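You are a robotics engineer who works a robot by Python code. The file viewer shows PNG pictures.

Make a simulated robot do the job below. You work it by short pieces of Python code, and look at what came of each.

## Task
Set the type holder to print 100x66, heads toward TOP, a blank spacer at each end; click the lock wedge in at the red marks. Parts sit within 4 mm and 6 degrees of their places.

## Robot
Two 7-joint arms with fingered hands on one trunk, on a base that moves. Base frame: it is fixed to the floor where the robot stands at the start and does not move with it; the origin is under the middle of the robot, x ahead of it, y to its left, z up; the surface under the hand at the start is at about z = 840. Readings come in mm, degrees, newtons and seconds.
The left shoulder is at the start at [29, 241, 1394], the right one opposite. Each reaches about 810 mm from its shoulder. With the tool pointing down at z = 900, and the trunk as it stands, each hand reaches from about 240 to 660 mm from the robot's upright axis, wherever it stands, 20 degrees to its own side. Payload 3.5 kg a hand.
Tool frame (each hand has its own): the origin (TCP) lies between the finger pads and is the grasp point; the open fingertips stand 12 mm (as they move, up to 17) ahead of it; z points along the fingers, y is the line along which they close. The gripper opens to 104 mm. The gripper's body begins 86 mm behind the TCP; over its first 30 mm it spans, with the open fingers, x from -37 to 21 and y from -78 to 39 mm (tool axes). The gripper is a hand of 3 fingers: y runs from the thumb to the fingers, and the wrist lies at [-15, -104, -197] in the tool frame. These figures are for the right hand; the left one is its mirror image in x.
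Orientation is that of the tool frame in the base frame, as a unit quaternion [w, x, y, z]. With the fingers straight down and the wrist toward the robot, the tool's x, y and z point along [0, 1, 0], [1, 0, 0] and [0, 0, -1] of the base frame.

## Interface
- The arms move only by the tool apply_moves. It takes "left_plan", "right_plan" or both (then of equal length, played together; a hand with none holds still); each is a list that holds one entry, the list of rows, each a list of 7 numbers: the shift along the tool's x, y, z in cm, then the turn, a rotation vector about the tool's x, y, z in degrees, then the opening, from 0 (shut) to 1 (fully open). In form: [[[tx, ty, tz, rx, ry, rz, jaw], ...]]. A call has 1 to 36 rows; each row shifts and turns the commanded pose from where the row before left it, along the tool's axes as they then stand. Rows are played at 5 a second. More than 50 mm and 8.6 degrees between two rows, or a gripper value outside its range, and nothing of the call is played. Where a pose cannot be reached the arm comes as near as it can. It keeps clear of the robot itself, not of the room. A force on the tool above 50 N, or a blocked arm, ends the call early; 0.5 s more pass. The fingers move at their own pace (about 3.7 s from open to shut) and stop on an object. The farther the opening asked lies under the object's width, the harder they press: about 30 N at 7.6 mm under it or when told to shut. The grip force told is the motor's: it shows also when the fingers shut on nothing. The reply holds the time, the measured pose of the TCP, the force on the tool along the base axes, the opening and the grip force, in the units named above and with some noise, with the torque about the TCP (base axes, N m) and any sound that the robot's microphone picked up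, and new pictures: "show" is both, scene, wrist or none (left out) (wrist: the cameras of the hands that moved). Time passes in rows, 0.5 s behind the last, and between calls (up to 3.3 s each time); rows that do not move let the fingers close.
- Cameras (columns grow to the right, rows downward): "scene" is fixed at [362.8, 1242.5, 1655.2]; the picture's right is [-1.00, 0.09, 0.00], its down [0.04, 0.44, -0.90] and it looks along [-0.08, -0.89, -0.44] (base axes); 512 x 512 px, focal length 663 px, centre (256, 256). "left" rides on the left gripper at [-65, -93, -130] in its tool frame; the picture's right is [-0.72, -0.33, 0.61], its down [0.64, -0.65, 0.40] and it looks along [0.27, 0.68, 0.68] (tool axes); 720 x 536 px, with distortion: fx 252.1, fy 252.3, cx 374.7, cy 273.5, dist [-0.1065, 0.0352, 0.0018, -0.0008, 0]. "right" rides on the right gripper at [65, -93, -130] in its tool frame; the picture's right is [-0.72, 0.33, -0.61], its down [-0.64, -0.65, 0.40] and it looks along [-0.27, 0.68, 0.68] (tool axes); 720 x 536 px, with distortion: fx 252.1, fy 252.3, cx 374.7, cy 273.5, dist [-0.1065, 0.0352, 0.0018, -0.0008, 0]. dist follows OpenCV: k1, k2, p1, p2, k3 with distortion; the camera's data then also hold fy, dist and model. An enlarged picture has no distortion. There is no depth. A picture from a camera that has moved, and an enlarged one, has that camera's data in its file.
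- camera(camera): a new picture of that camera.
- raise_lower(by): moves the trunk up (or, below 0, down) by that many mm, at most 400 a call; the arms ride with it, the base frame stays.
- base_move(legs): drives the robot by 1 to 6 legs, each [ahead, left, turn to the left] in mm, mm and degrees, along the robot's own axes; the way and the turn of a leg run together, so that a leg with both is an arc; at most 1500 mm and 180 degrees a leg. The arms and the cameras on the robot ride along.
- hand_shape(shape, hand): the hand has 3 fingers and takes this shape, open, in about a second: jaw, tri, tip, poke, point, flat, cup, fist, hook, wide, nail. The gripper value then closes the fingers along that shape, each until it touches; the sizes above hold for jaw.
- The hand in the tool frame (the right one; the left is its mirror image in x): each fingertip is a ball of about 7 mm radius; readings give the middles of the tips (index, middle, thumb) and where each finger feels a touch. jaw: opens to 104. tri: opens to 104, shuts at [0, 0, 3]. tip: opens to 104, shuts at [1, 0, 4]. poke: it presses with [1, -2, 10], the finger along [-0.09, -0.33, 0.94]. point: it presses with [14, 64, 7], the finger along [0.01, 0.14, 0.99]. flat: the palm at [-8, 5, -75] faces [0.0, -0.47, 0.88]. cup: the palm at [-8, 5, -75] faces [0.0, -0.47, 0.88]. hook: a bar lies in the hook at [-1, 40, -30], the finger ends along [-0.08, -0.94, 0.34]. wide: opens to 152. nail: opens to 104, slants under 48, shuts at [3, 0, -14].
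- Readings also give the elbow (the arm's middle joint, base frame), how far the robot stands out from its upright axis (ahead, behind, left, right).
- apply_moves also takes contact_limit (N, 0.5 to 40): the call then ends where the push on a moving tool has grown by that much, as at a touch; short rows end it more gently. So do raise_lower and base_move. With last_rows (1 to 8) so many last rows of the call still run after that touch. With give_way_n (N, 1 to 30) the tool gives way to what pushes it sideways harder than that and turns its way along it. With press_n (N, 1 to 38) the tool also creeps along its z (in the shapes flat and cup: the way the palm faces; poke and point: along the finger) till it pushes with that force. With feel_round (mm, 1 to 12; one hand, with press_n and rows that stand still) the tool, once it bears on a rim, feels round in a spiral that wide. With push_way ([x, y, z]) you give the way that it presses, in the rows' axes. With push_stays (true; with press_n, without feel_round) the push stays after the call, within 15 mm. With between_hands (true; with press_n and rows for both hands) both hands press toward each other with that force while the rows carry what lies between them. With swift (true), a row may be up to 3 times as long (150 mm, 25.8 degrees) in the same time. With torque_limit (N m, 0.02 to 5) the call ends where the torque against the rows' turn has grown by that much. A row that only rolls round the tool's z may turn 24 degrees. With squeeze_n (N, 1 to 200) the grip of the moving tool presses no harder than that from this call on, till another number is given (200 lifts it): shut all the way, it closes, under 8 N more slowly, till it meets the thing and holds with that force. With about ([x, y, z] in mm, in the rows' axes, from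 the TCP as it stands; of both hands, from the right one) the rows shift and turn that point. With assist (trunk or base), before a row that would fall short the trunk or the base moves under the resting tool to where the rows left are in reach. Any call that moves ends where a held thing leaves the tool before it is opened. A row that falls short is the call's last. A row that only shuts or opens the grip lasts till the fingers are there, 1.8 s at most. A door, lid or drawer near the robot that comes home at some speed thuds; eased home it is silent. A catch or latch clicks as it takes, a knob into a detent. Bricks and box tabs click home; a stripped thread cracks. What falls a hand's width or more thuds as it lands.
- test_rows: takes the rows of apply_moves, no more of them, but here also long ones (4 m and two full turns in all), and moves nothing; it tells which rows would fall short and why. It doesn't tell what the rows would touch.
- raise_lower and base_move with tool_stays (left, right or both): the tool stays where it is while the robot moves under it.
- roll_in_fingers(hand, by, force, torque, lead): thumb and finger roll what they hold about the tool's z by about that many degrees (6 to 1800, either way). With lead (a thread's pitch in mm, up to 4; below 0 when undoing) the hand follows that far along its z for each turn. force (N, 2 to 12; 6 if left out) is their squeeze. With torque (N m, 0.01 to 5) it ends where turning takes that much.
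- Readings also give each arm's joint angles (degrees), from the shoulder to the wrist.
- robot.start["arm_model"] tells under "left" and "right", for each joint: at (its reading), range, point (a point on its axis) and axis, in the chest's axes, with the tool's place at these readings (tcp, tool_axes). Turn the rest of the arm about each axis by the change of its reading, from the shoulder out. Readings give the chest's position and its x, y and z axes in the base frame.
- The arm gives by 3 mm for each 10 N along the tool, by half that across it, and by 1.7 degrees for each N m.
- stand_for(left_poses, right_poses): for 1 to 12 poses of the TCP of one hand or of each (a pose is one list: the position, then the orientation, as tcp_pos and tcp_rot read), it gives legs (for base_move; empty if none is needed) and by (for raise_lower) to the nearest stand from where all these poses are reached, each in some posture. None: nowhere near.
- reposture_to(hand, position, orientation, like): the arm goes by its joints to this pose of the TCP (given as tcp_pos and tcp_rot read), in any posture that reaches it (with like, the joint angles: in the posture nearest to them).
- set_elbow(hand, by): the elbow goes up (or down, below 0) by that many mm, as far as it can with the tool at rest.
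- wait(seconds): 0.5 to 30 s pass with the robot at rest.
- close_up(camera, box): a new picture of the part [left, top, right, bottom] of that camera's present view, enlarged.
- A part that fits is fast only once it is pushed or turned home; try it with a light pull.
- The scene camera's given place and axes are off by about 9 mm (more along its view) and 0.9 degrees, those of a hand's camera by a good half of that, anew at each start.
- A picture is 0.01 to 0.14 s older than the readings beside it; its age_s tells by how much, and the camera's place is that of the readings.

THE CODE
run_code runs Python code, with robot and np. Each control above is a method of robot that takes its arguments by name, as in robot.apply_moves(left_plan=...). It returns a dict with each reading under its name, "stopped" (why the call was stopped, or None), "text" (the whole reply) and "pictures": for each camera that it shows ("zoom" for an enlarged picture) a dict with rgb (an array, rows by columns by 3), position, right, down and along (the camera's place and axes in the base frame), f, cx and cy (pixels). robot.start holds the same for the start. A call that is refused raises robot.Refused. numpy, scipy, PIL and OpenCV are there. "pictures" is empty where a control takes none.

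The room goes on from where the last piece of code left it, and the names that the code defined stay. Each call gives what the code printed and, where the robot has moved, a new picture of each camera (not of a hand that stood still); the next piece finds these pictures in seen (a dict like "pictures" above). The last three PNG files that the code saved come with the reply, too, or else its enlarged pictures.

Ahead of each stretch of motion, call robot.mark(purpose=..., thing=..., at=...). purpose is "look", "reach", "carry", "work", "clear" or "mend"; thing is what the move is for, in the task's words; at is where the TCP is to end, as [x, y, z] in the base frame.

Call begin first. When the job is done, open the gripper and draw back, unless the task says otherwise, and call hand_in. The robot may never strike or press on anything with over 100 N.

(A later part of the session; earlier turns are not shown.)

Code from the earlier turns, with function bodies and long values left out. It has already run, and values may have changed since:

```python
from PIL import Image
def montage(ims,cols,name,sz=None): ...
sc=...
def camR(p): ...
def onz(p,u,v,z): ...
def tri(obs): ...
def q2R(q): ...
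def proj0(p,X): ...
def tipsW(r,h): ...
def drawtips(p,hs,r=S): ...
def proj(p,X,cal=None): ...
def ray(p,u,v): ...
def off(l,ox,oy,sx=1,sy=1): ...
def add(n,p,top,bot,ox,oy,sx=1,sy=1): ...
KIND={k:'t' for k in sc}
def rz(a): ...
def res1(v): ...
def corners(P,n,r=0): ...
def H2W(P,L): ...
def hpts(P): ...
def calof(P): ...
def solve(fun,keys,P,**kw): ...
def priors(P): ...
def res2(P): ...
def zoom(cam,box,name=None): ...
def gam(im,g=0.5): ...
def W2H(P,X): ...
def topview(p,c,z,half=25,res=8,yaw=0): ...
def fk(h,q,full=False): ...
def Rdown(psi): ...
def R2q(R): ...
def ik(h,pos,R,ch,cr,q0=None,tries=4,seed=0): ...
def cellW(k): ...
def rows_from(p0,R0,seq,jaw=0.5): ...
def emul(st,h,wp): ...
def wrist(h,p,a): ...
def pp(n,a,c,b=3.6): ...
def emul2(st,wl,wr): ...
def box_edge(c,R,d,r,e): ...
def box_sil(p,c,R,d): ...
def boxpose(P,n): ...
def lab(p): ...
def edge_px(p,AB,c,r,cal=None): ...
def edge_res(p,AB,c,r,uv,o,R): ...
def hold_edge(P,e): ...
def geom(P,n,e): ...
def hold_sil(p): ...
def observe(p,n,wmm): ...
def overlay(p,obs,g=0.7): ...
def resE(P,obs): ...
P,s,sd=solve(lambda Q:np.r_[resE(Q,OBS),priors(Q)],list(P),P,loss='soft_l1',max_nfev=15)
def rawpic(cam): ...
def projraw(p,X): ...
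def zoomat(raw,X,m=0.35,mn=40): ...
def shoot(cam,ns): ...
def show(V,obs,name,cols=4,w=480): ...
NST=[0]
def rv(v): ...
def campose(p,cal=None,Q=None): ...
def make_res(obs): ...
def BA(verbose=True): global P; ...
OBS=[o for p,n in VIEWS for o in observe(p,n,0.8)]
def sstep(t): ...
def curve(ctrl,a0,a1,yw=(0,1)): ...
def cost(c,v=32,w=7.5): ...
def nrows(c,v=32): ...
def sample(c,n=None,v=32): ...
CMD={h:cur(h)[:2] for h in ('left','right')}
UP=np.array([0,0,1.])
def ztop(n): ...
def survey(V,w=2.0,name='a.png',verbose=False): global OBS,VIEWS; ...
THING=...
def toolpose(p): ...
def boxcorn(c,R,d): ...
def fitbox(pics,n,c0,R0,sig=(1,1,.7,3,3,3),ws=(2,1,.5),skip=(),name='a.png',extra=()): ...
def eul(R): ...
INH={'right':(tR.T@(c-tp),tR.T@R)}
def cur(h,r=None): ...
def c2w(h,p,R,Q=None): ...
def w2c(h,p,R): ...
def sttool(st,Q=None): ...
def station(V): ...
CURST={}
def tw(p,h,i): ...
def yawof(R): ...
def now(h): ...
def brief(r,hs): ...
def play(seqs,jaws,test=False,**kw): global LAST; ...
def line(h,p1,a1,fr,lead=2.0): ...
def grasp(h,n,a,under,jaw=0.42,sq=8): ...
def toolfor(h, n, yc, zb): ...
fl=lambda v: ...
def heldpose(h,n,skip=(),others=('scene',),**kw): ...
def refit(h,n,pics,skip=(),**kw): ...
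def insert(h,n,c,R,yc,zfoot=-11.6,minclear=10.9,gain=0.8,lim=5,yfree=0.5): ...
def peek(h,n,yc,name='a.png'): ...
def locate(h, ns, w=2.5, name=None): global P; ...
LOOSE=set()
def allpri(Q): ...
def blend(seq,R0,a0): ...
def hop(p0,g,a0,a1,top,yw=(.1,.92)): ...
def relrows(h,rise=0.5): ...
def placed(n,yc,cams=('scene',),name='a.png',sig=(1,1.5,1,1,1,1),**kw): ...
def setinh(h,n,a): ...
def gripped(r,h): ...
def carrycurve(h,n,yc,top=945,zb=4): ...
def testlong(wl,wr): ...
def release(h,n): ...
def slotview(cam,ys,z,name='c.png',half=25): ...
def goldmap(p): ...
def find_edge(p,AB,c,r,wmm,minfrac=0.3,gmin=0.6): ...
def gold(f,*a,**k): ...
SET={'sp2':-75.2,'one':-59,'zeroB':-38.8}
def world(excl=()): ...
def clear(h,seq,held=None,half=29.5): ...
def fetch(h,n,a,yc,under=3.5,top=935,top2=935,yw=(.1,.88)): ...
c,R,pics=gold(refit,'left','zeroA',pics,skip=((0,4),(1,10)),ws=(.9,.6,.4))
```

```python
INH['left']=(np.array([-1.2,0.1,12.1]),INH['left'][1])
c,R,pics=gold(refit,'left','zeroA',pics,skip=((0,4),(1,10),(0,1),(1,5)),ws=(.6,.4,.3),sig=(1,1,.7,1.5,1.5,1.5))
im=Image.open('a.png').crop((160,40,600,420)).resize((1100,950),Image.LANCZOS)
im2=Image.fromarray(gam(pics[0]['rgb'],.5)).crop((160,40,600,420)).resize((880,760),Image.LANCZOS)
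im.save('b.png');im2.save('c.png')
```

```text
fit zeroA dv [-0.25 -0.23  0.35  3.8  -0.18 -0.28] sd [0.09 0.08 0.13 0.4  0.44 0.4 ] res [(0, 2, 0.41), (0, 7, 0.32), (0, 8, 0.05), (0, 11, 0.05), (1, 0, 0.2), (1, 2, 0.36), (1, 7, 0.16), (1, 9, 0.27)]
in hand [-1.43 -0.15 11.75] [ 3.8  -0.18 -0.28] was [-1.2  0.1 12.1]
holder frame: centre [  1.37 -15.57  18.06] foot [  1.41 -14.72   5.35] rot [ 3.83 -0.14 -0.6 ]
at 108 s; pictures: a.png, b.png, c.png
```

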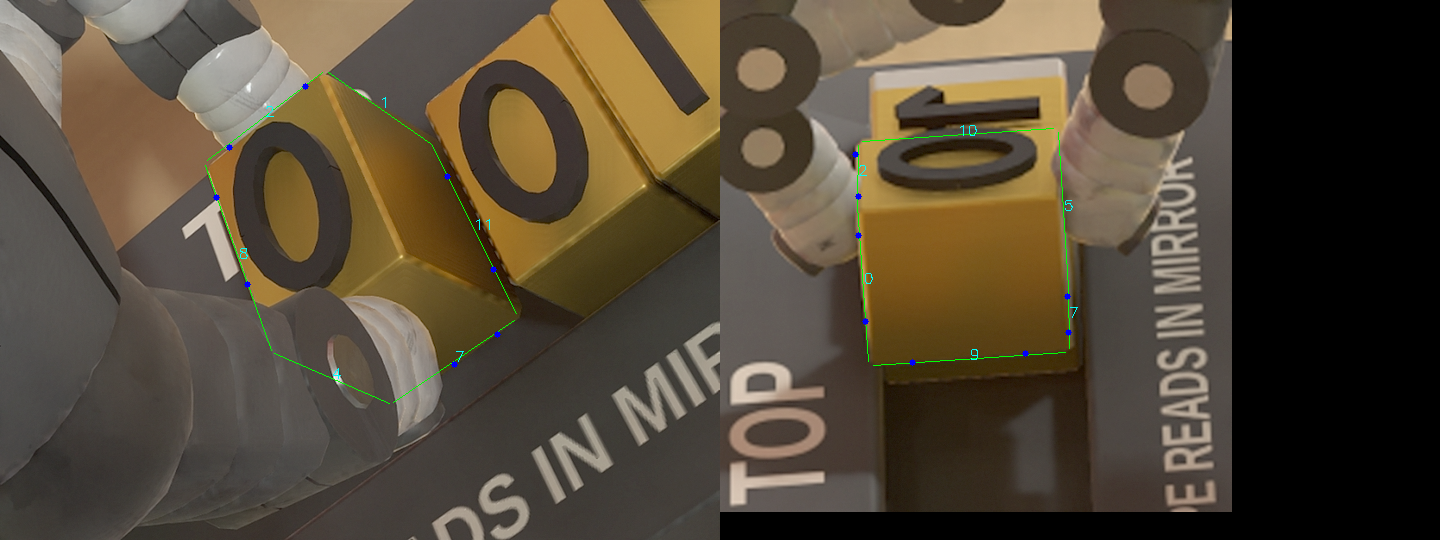

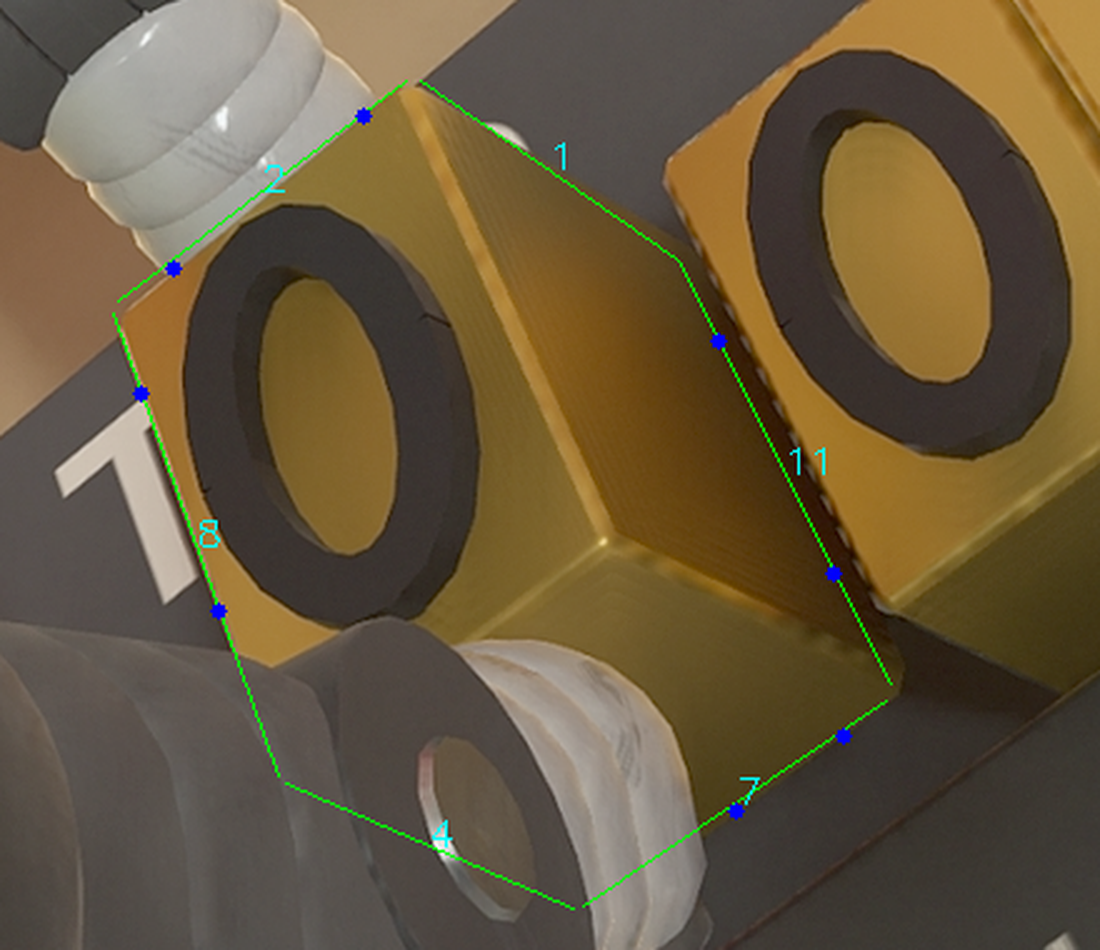

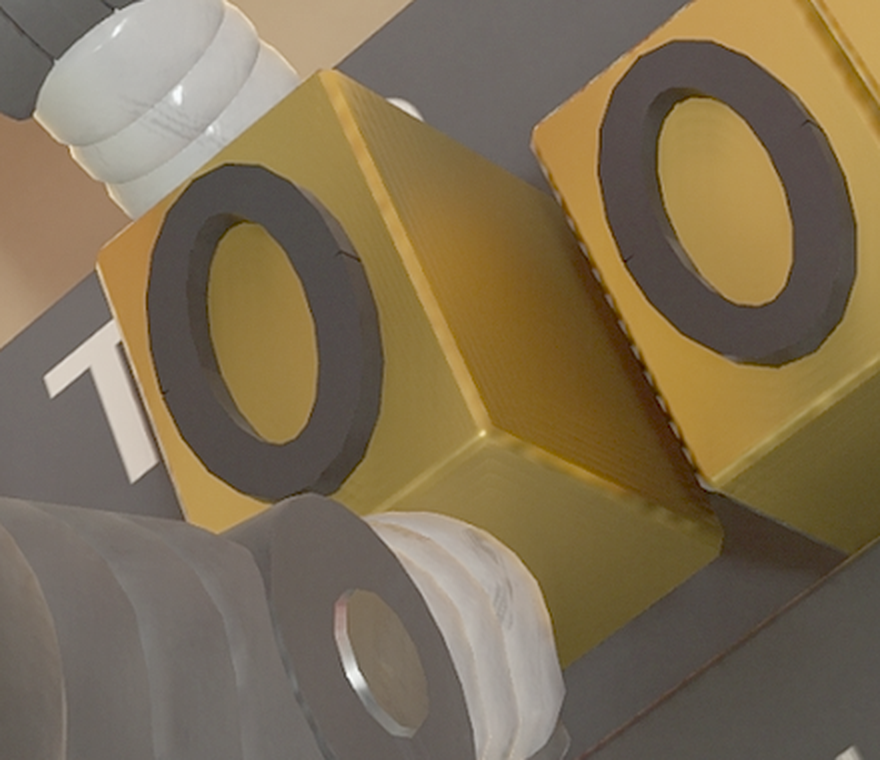

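```python
INH['left']=(np.array([-1.6,0.3,12.2]),INH['left'][1])
c,R,pics=gold(refit,'left','zeroA',pics,skip=((0,4),(1,10),(0,11),(1,5)),ws=(.8,.5,.3),sig=(1,1,.7,1,1,1))
```

```text
fit zeroA dv [-0.45 -0.17  0.27  0.49 -0.25 -0.09] sd [0.1  0.1  0.18 0.56 0.45 0.54] res [(0, 1, 0.04), (0, 2, 0.24), (0, 7, 0.3), (0, 8, 0.06), (1, 0, 0.22), (1, 2, 0.35), (1, 7, 0.15), (1, 9, 0.34)]
in hand [-1.77 -0.15 11.93] [ 0.49 -0.25 -0.09] was [-1.6  0.3 12.2]
holder frame: centre [  1.38 -15.92  17.88] foot [  1.42 -15.8    5.14] rot [ 0.52 -0.2  -0.4 ]
at 108 s; pictures: a.png
```

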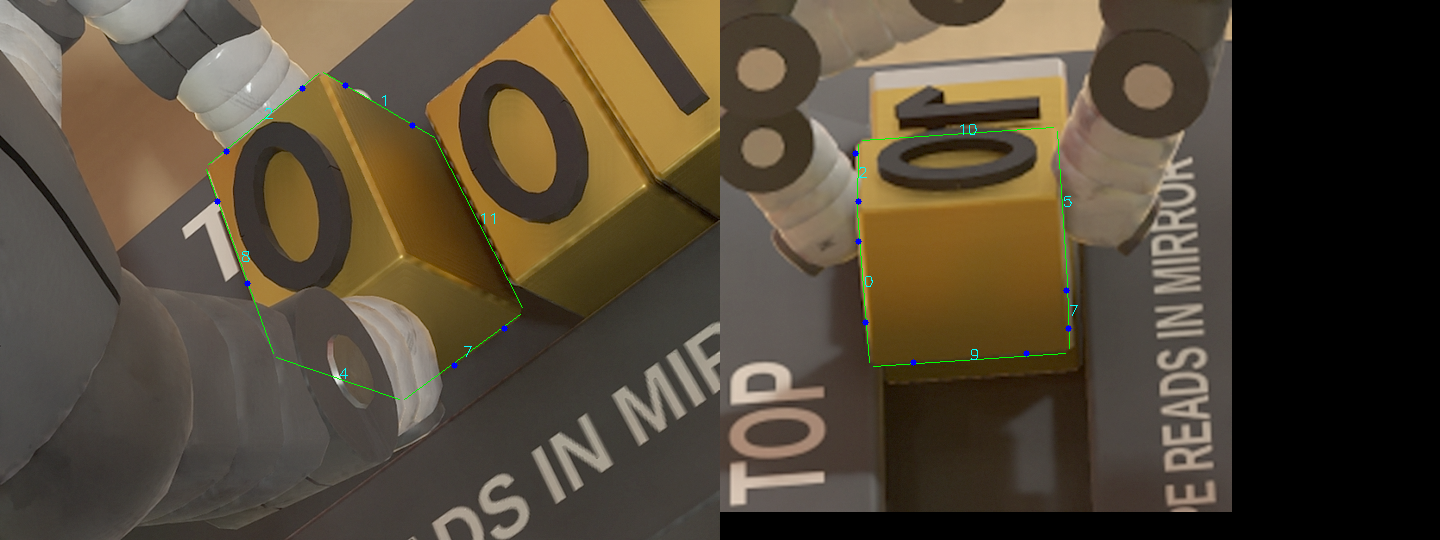

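```python
r=insert('left','zeroA',c,R,-18.7,minclear=13.2,yfree=1.5)
locate('left',['holdL','holdR','five','sixR','sp1','x'])
slotview('left',[-25],[13.9])
_=peek('left','zeroA',-18.7)
```

```text
foot to -11.471953411034907 tcp [467.61 -28.15 888.93]
t 110.2 stopped: None
   left_tcp_pos: [468.6, -27.0, 889.5]
   left_wrist_force: [-0.4, 1.5, 2.2]
   left_moment: [0.04, -0.03, 0.01]
   left_opening: 21.4
   left_gripper_force: 8.3
   left_fingertips: [[0.6, 17.0, 4.5], [9.4, -2.6, -58.2], [0.6, -21.1, 3.5]]
   left_touch: [[-0.4, 14.3, 5.4], -, [-0.4, -14.9, 2.2]]
   left_joint angles: [4.7, 8.2, -49.6, 116.7, -22.9, -88.4, 51.0]
   left_elbow: [197.8, 192.5, 1014.0]
  * left joints allow a turn about the tool's z of: [270.0, -20.0]
  * chest position: [150.2, -66.9, 1314.1]
   left yaw 3.97 tilt [ 0.1  -0.56] read-cmd [0.99 1.15 0.57]
tool [467.92 -27.03 889.08] cam-given [468.41 -27.65 887.79] minus cmd [0.31 1.12 0.15] [-0.11 -0.04 -0.13] med 0.06534635523518606 30
at 110 s; pictures: scene, left, c.png, a.png
```

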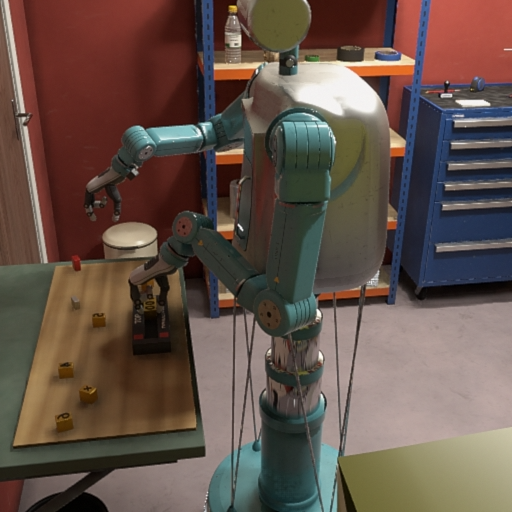

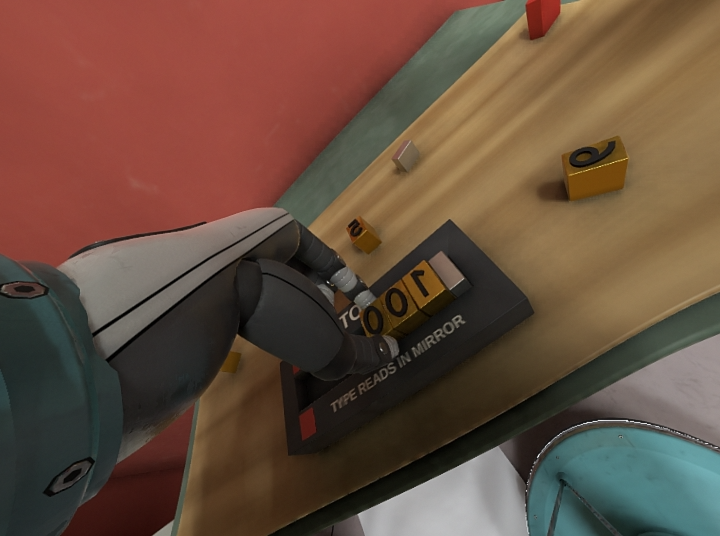

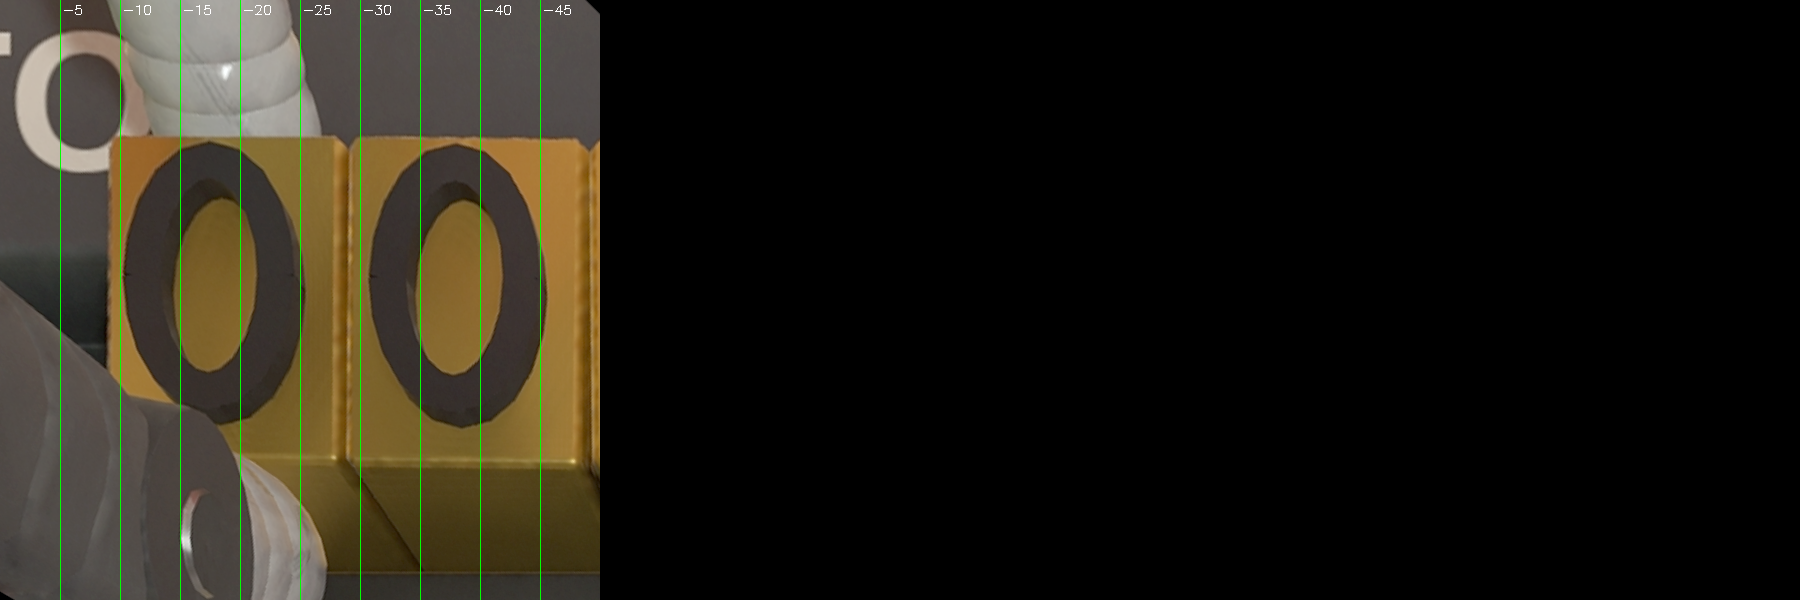

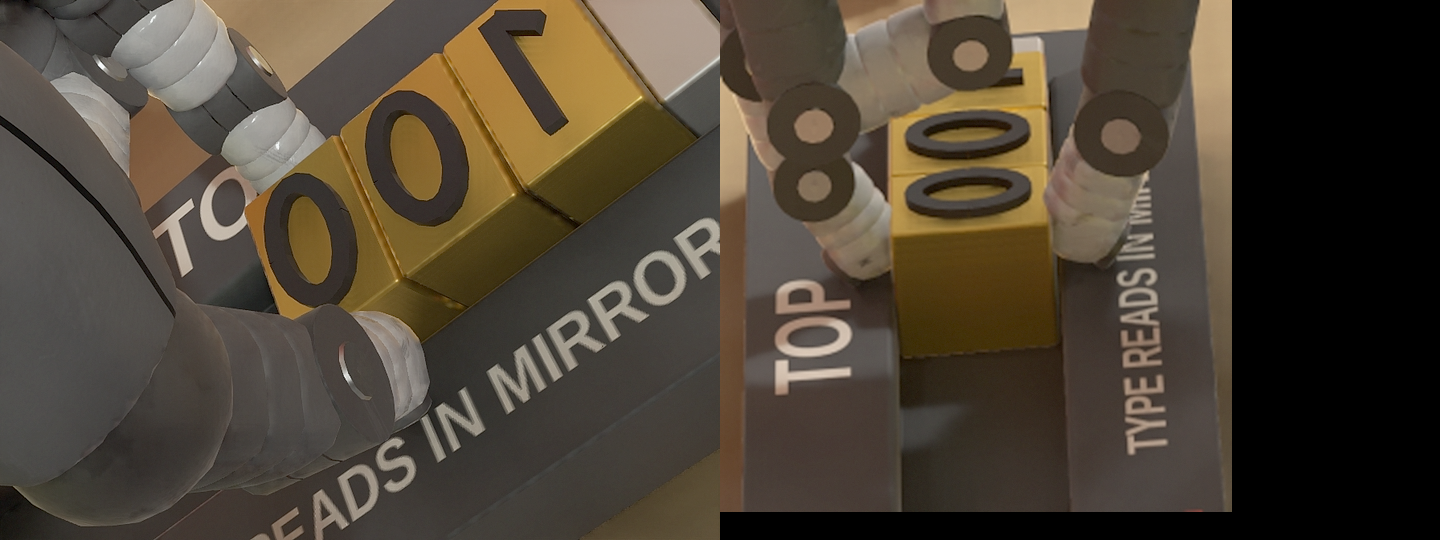

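```python
def anchor(h,k=0.8):
    p,R=sttool(CURST[h]);p2,R2,_=now(h);CMD[h]=w2c(h,p2+(p-p2)*k,rv(eul(R@R2.T)*.5)@R2)
def release(h,n,rise=1.0):
    p0,R0,_=now(h);robot.mark(purpose='clear',thing=THING[n],at=fl(p0))
    return play({h:[(p0,R0),(p0+UP*rise,R0)]},{h:0.42})
def look_held(h,n,refs,**kw):
    locate(h,refs);INH[h][0][1]=0.3;INH[h][0][2]-=0.2
    return gold(heldpose,h,n,skip=((0,4),(1,10),(0,11),(1,5)),ws=(1.3,.7,.35),sig=(1,1,.7,1,1,1),**kw)
SET['zeroA']=-18.8;anchor('left')
r=release('left','zeroA')
r=fetch('left','x',P['x'][2],1.4+3.5,top=932,top2=932)
c,R,pics=look_held('left','x',['holdL','holdR','five','sixR','sp1'])
```

```text
t 112.1 stopped: None
   left_tcp_pos: [468.3, -26.9, 889.8]
   left_wrist_force: [-0.2, -0.1, 0.4]
   left_moment: [0.0, 0.02, 0.0]
   left_opening: 45.9
   left_gripper_force: 0.0
   left_fingertips: [[1.0, 30.2, 3.9], [9.1, -3.8, -47.2], [0.1, -30.1, 2.8]]
   left_joint angles: [4.7, 8.2, -49.6, 116.9, -22.8, -88.6, 50.9]
   left_elbow: [197.8, 192.5, 1014.0]
  * left joints allow a turn about the tool's z of: [270.0, -20.0]
  * chest position: [150.4, -66.9, 1314.0]
   left yaw 3.97 tilt [ 0.02 -0.49] read-cmd [ 0.45  0.35 -0.25]
clearance {'hold': 2.3, 'x': 8.7, 'zeroA': 8.0, 'zeroB': 12.2}
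t 116.9 stopped: None
   left_tcp_pos: [572.1, 230.1, 873.4]
   left_wrist_force: [0.3, 0.9, 0.2]
   left_mean force: [0.17, -0.05, 0.36]
   left_moment: [0.01, -0.01, 0.01]
   left_opening: 23.6
   left_gripper_force: 7.7
   left_fingertips: [[-1.3, 18.0, 3.9], [7.6, -2.4, -53.9], [0.2, -18.9, 3.4]]
   left_touch: [[-1.2, 12.7, 3.7], -, [-0.4, -15.2, 3.3]]
   left_joint angles: [12.3, 47.6, -25.2, 99.0, 52.1, -50.0, -9.3]
   left_elbow: [227.3, 385.7, 1106.3]
  * left joints allow a turn about the tool's z of: [160.0, -230.0]
  * chest position: [150.5, -66.9, 1313.9]
   left yaw -30.67 tilt [-0.07  0.36] read-cmd [-0.54 -0.13 -0.49]
offset at +12: [ 2.54  4.79 12.08] -3.1086244689504383e-15  at lift 30: [-2.75 -6.06 30.34]
clearance {'hold': 4.0, 'zeroA': 4.1, 'zeroB': 24.1}
t 120.2 stopped: None
   left_tcp_pos: [465.6, -4.0, 904.3]
   left_wrist_force: [0.4, 0.3, -0.3]
   left_moment: [-0.02, 0.03, -0.01]
   left_opening: 23.0
   left_gripper_force: 8.0
   left_fingertips: [[0.0, 18.0, 4.5], [8.0, -1.9, -59.2], [0.2, -18.9, 3.4]]
   left_touch: [[0.1, 13.7, 3.8], -, [0.4, -15.2, 2.7]]
   left_joint angles: [4.0, 10.8, -47.6, 122.4, -21.1, -91.1, 48.4]
   left_elbow: [194.0, 207.7, 1014.4]
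  * left joints allow a turn about the tool's z of: [270.0, -30.0]
  * chest position: [150.5, -66.9, 1313.9]
   left yaw 3.73 tilt [-0.08 -0.08] read-cmd [-0.32  1.39 -1.25]
tool [464.86  -5.24 905.63] cam-given [465.02  -5.34 903.97] minus cmd [-1.06  0.15  0.07] [-0.04  0.01  0.01] med 0.07283021120412303 26
fit x dv [-0.15  0.68  0.48 -1.21  0.39  0.13] sd [0.07 0.13 0.21 1.01 0.42 0.46] res [(0, 1, 0.33), (0, 2, 0.27), (0, 7, 0.05), (0, 8, 0.08), (1, 0, 0.11), (1, 2, 0.18), (1, 7, 0.31), (1, 9, 0.44)]
in hand [ 0.68  0.15 11.76] [-1.21  0.39  0.13] was [ 0.    0.3  12.24]
holder frame: centre [-0.86  5.79 17.49] foot [-0.94  5.51  4.75] rot [-1.25  0.4   0.14]
at 120 s; pictures: scene, left, a.png
```

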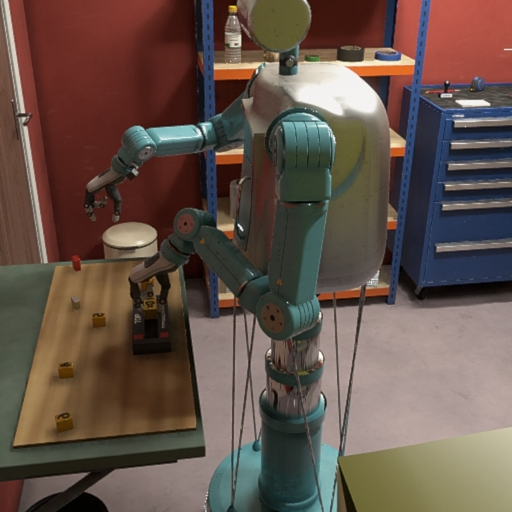

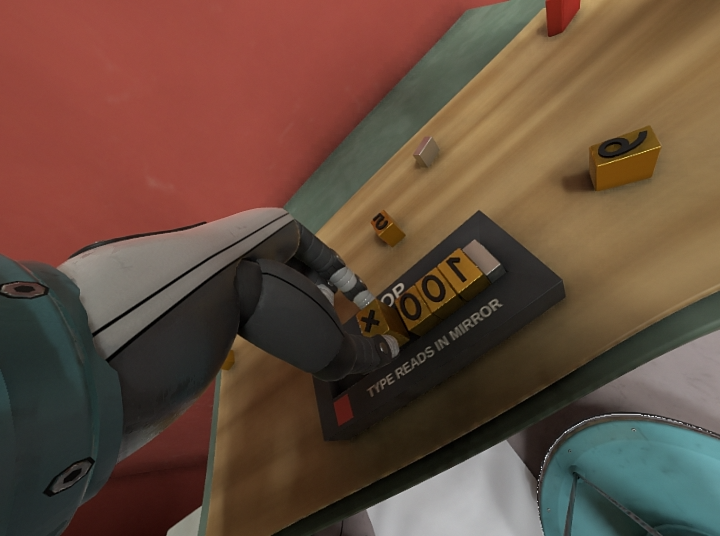

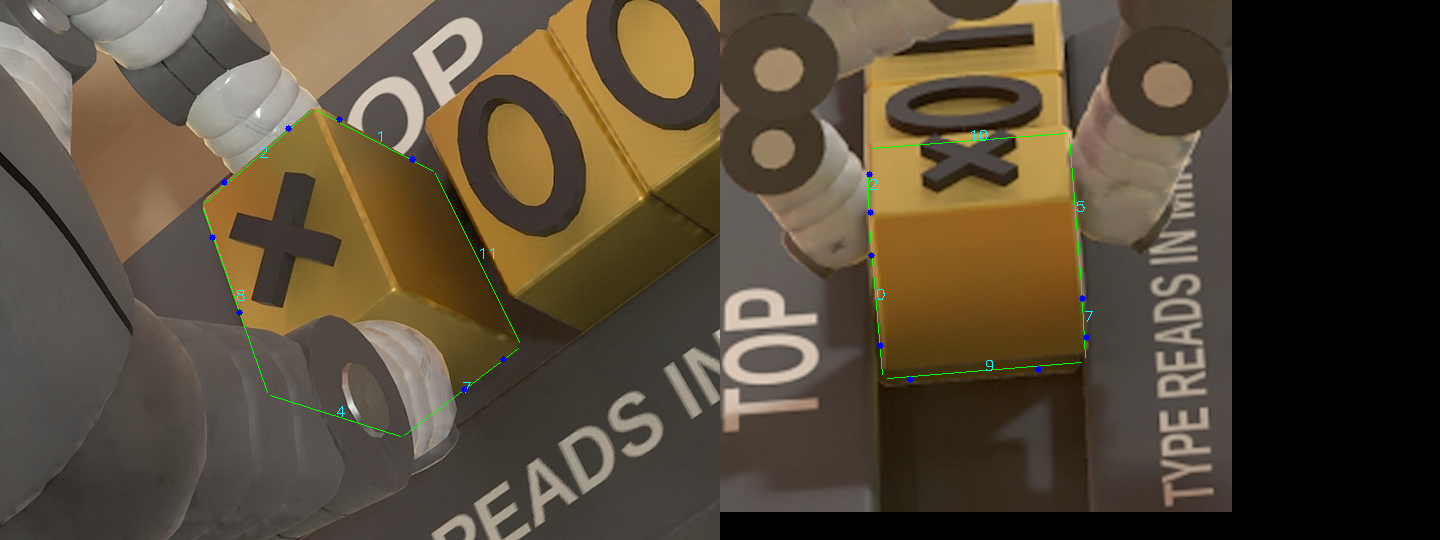

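```python
INH['left']=(np.array([.8,0.1,11.4]),INH['left'][1])
c,R,pics=gold(refit,'left','x',pics,skip=((0,4),(1,10),(1,5)),ws=(.5,.35),sig=(1,1,.7,1,1,1),name='b.png')
f=W2H(P,c)[0]
if np.abs(f-[-.86,5.8,17.7]).max()<1:
    r=insert('left','x',c,R,1.4,minclear=13.3,yfree=1.5)
    locate('left',['holdL','holdR','five','sixR','sp1'])
    slotview('left',[-5],[13.9])
    _=peek('left','x',1.4)
```

```text
fit x dv [-0.2  -0.56  0.42 -0.4   0.49  0.16] sd [0.06 0.06 0.09 0.38 0.31 0.35] res [(0, 1, 0.06), (0, 2, 0.08), (0, 7, 0.11), (0, 8, 0.13), (0, 11, 0.06), (1, 0, 0.35), (1, 2, 0.05), (1, 7, 0.24), (1, 9, 0.1)]
in hand [ 0.24 -0.1  10.98] [-0.4   0.49  0.16] was [ 0.8  0.1 11.4]
holder frame: centre [-1.1   5.35 18.27] foot [-1.21  5.25  5.53] rot [-0.44  0.5   0.17]
foot to -10.41837328749575 tcp [467.21  -9.31 889.61]
t 122.0 stopped: None
   left_tcp_pos: [466.1, -8.7, 889.1]
   left_wrist_force: [-0.2, 0.2, -1.4]
   left_moment: [0.0, 0.01, -0.02]
   left_opening: 23.0
   left_gripper_force: 8.5
   left_fingertips: [[0.0, 18.0, 4.5], [8.0, -1.9, -59.2], [0.2, -18.9, 3.4]]
   left_touch: [[0.0, 13.1, 4.7], -, [0.1, -14.7, 3.2]]
   left_joint angles: [4.1, 11.2, -49.1, 119.1, -22.2, -88.4, 50.8]
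   left_elbow: [192.7, 210.0, 1013.1]
  * left joints allow a turn about the tool's z of: [270.0, -20.0]
  * chest position: [150.6, -66.9, 1313.3]
   left yaw 3.73 tilt [0.48 0.34] read-cmd [-1.11  0.61 -0.51]
tool [466.5   -8.95 888.9 ] cam-given [467.59  -8.87 888.88] minus cmd [-0.71  0.36 -0.71] [ 0.03 -0.12  0.18] med 0.063547523911561 25
at 122 s; pictures: scene, left, b.png, c.png, a.png
```

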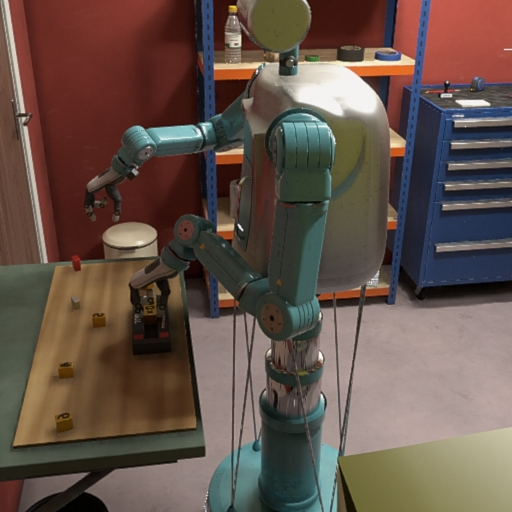

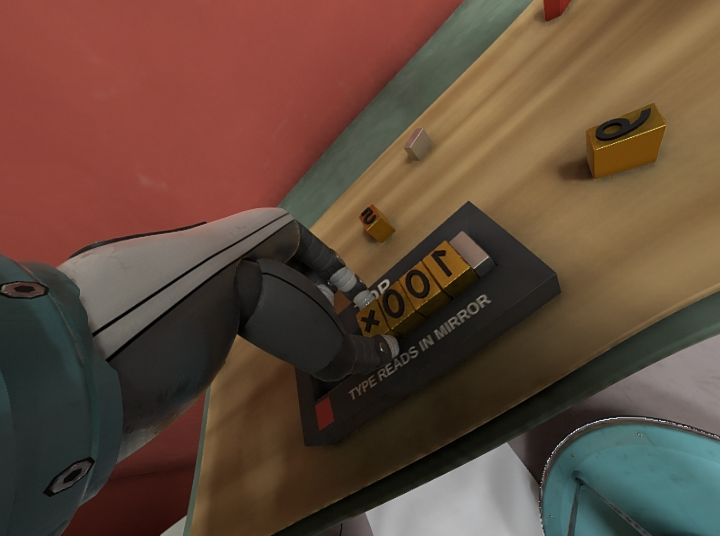

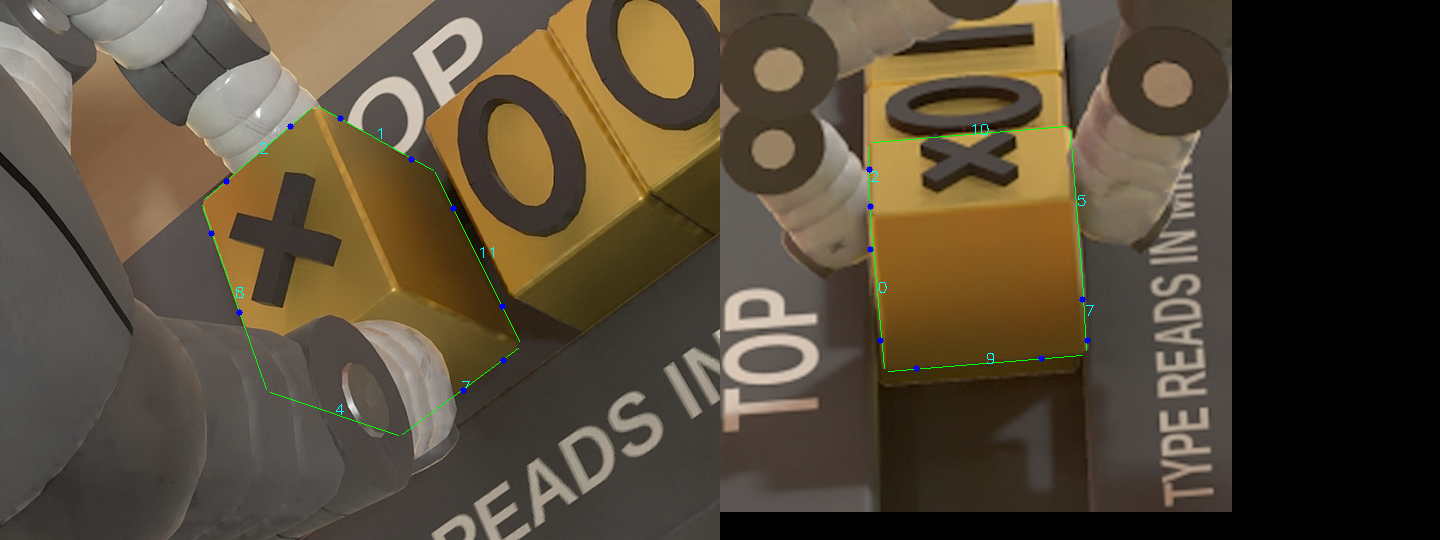

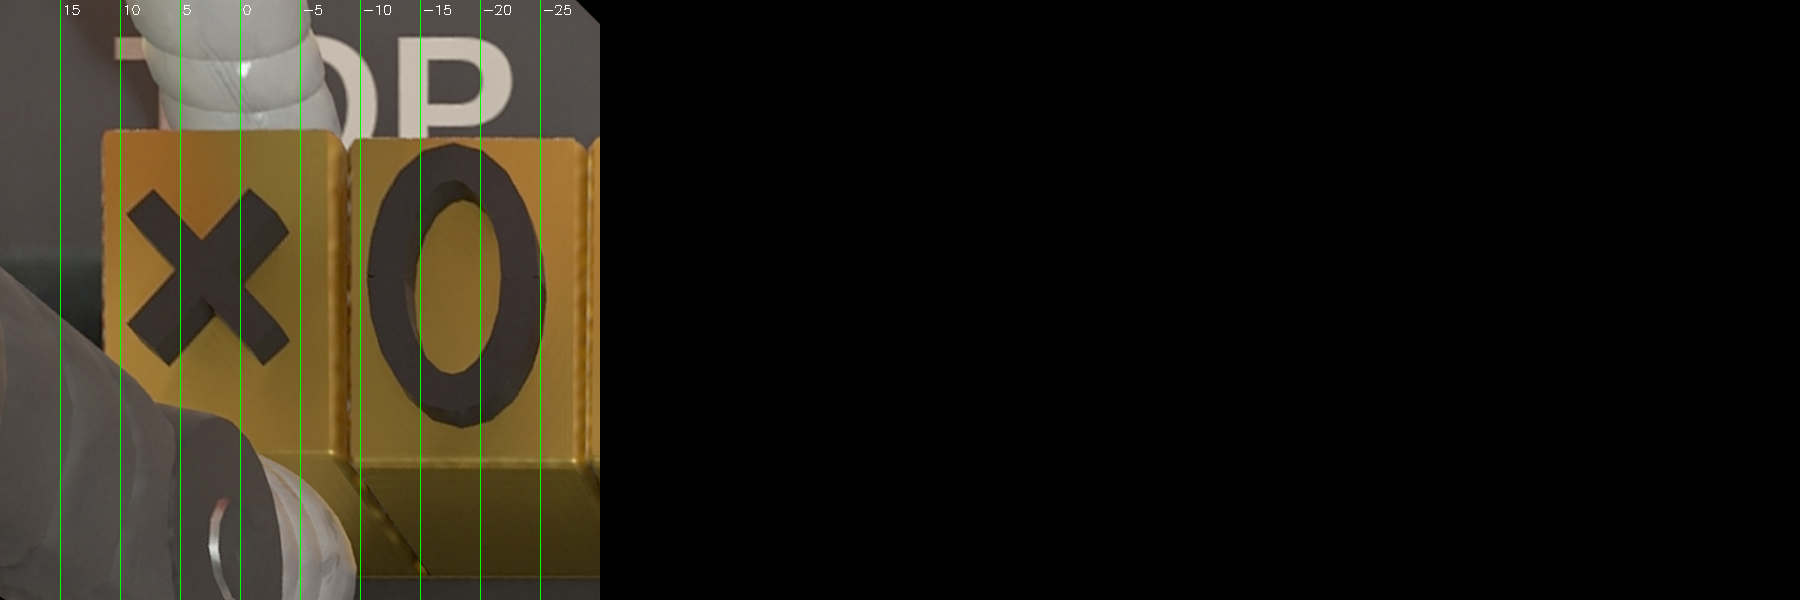

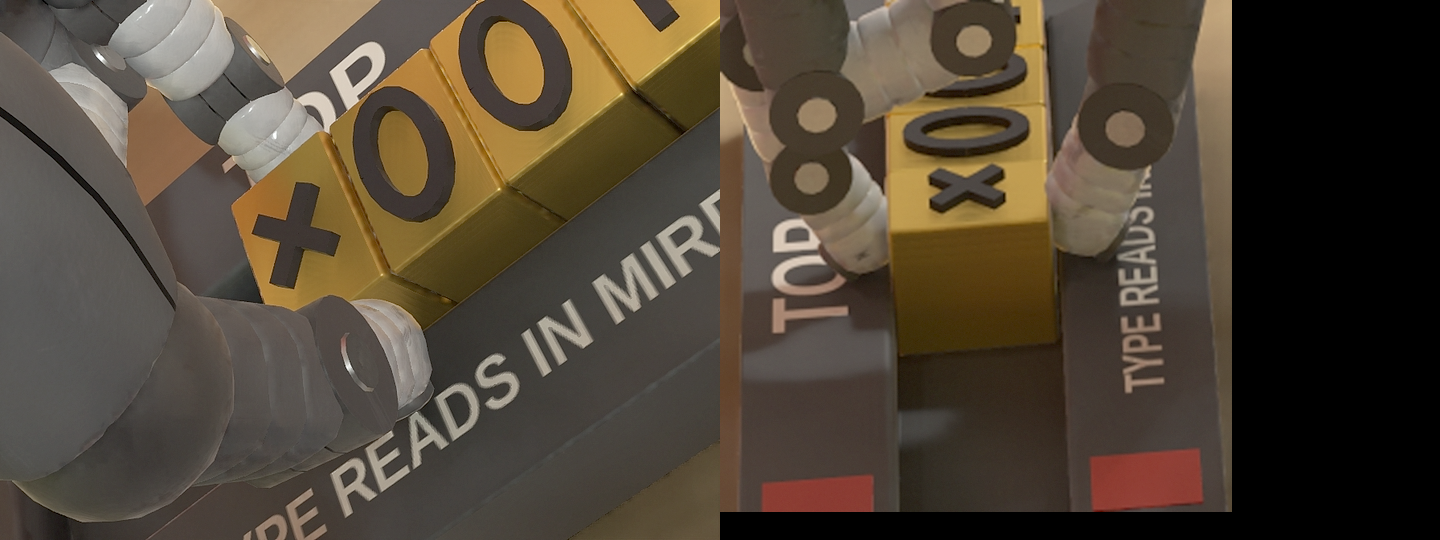

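```python
SET['x']=1.4;anchor('left',.6)
h='left';n='sixR';a=P[n][2]-180
p0,R0,a0=now(h);g=np.r_[P[n][:2],ztop(n)+25]
print(testlong([(p0+UP*50,a0),(g+UP*30,a),(g-UP*25,a),(g+UP*40,a),(cellW('s1')+UP*70,3.6),(cellW('s1')+UP*13,3.6)],[]))
seq=blend(sample(hop(p0+UP,g,a0,a,940,(.14,.95)),v=32),R0,a0);print(len(seq));cl=clear(h,seq)
play({h:seq},{h:.42},test=True)
r=release('left','x')
if cl>0:
    robot.mark(purpose='reach',thing='type 6',at=fl(g-UP*25))
    r=play({h:seq},{h:.42})
```

```text
['every row is in reach']
22
clearance {'hold': 1.3, 'sixR': 18.0, 'x': 8.0, 'zeroA': 11.1}
every row is in reach
left fingertips at the last pose, as now bent (base frame): [[475.0, -208.0, 895.0], [492.0, -195.0, 958.0], [494.0, -175.0, 896.0]]
t 123.9 stopped: None
   left_tcp_pos: [467.7, -8.2, 890.6]
   left_wrist_force: [0.9, 0.9, -2.1]
   left_moment: [0.03, 0.0, 0.0]
   left_opening: 42.8
   left_gripper_force: 0.1
   left_fingertips: [[-0.4, 29.2, 3.8], [7.4, -3.8, -48.4], [0.1, -30.1, 2.4]]
   left_joint angles: [4.2, 11.2, -49.1, 119.4, -22.2, -88.6, 50.6]
   left_elbow: [192.7, 210.0, 1013.1]
  * left joints allow a turn about the tool's z of: [270.0, -20.0]
  * chest position: [150.6, -66.9, 1313.3]
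   left yaw 3.73 tilt [0.48 0.34] read-cmd [0.91 0.9  0.41]
t 128.8 stopped: None
   left_tcp_pos: [483.7, -192.8, 899.3]
   left_wrist_force: [-0.1, 0.9, -0.5]
   left_moment: [0.01, -0.02, -0.02]
   left_opening: 42.8
   left_gripper_force: 0.1
   left_fingertips: [[-0.4, 29.2, 3.8], [7.4, -3.8, -48.4], [0.1, -30.1, 2.4]]
   left_joint angles: [52.5, -4.4, -71.2, 63.7, 77.8, -71.2, -65.6]
   left_elbow: [400.6, 123.9, 1124.1]
  * left joints allow a turn about the tool's z of: [30.0, -100.0]
  * chest position: [150.5, -66.9, 1313.7]
   left yaw -121.21 tilt [-0.19  0.17] read-cmd [0.3  0.54 0.11]
at 129 s; pictures: scene, left
```

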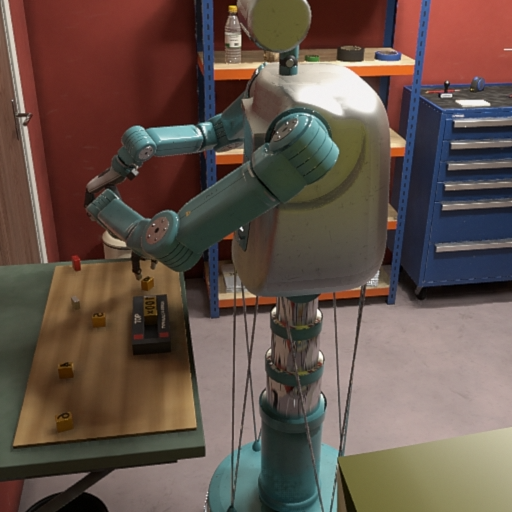

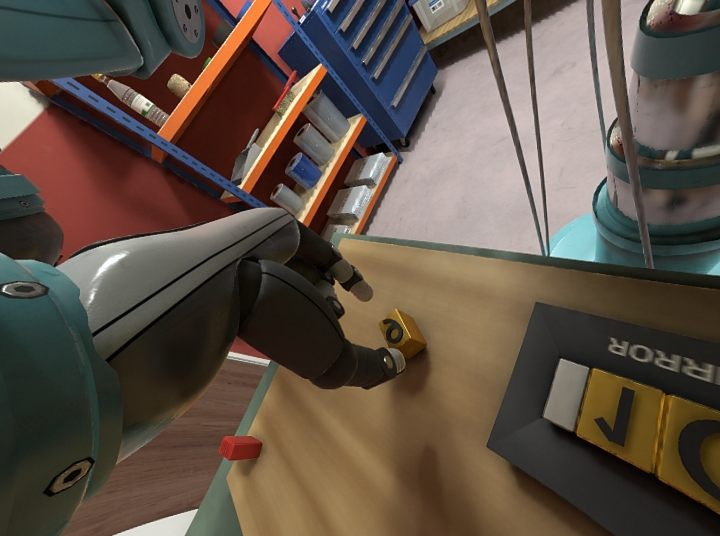

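```python
V8=shoot('left',['sixR','holdR','wedge'])
LOOSE.add('st%dleft'%(NST[0]+1))
survey(V8,w=2.2,name='b.png')
p,R=sttool(CURST['left']);print('tool-cmd',p-now('left')[0],eul(R@now('left')[1].T))
```

```text
left sixR [ 0.37  0.35  1.21  1.24 -0.53 -0.46  1.6   1.66 -1.58 -1.65]
left hold [-0.87 -1.  ]
left wedge [ 0.22  0.25 -1.33 -1.33 -0.28 -0.23  1.73  1.71 -1.4  -1.39  0.77  0.76]
cal_scene [  6.61  -1.09 -17.27  -0.42   0.48  -0.27] [1.17 0.51 1.21 0.01 0.04 0.03]
cal_left [ 3.92  0.44  1.03 -0.15 -0.06 -0.42] [0.31 0.33 0.4  0.06 0.06 0.05]
cal_right [ 3.03  1.71  8.92 -0.45  0.54 -0.25] [0.27 0.25 0.31 0.05 0.05 0.05]
z0 [848.63] [0.36]
dim_t [27.57 19.58 25.48] [0.03 0.03 0.05]
dim_s [27.69 11.67 21.36] [0.06 0.05 0.06]
dim_w [26.69 15.48 33.32] [0.15 0.06 0.12]
hold [466.18 -10.19   3.62 876.31] [0.23 0.21 0.05 0.35]
hdim [ 79.57 199.47  17.9   36.11  65.07  81.3 ] [0.09 0.17 0.03 0.04 0.07 0.08]
odo [-1.23 -0.01 -0.02] [0.5  0.78 0.06]
offleft [ 0.05 -0.43  0.84 -0.05  0.01  0.01] [0.31 0.32 0.4  0.07 0.08 0.06]
offright [ 0.2   0.09 -0.26 -0.05  0.   -0.01] [0.27 0.24 0.25 0.04 0.05 0.05]
med 0.05355945134600315
hold [466.18 -10.19   3.62 876.31]
st15left [ 0.23 -0.29  0.34 -0.04 -0.03  0.04]
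sixR [ 483.36 -193.28   58.85]
wedge [ 672.38 -309.78  -65.83]
tool-cmd [ 0.16  1.31 -0.23] [ 0.15  0.21 -0.  ]
at 129 s; pictures: b.png
```

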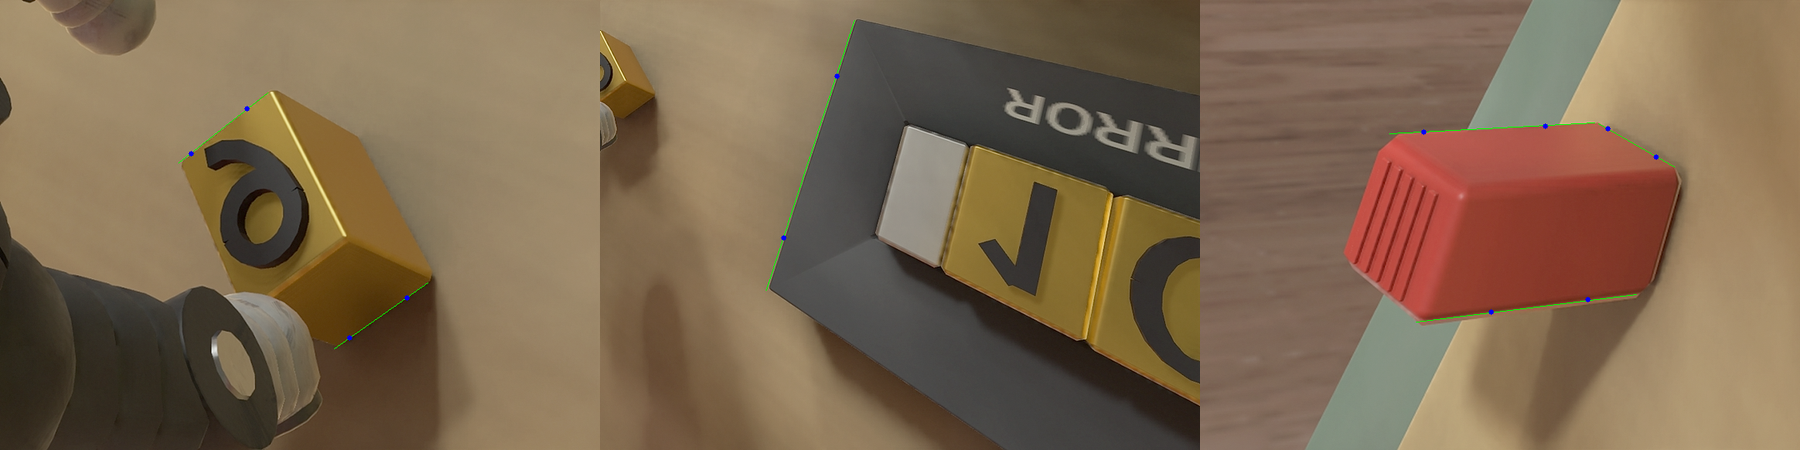

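```python
ids={id(p) for p,n in V8};OBS=[o for o in OBS if id(o[0]) not in ids]
p,R=locate('left',['sixR','holdR','wedge'],w=3,name='b.png')
print(P[CURST['left']])
```

```text
tool [ 484.2  -192.26  899.17] cam-given [ 483.12 -191.68  898.5 ] minus cmd [0.85 1.11 0.02] [ 0.1   0.22 -0.11] med 0.03912567310992621 13
[ 1.15 -0.36  0.49 -0.09 -0.02 -0.06]
at 129 s; pictures: b.png
```

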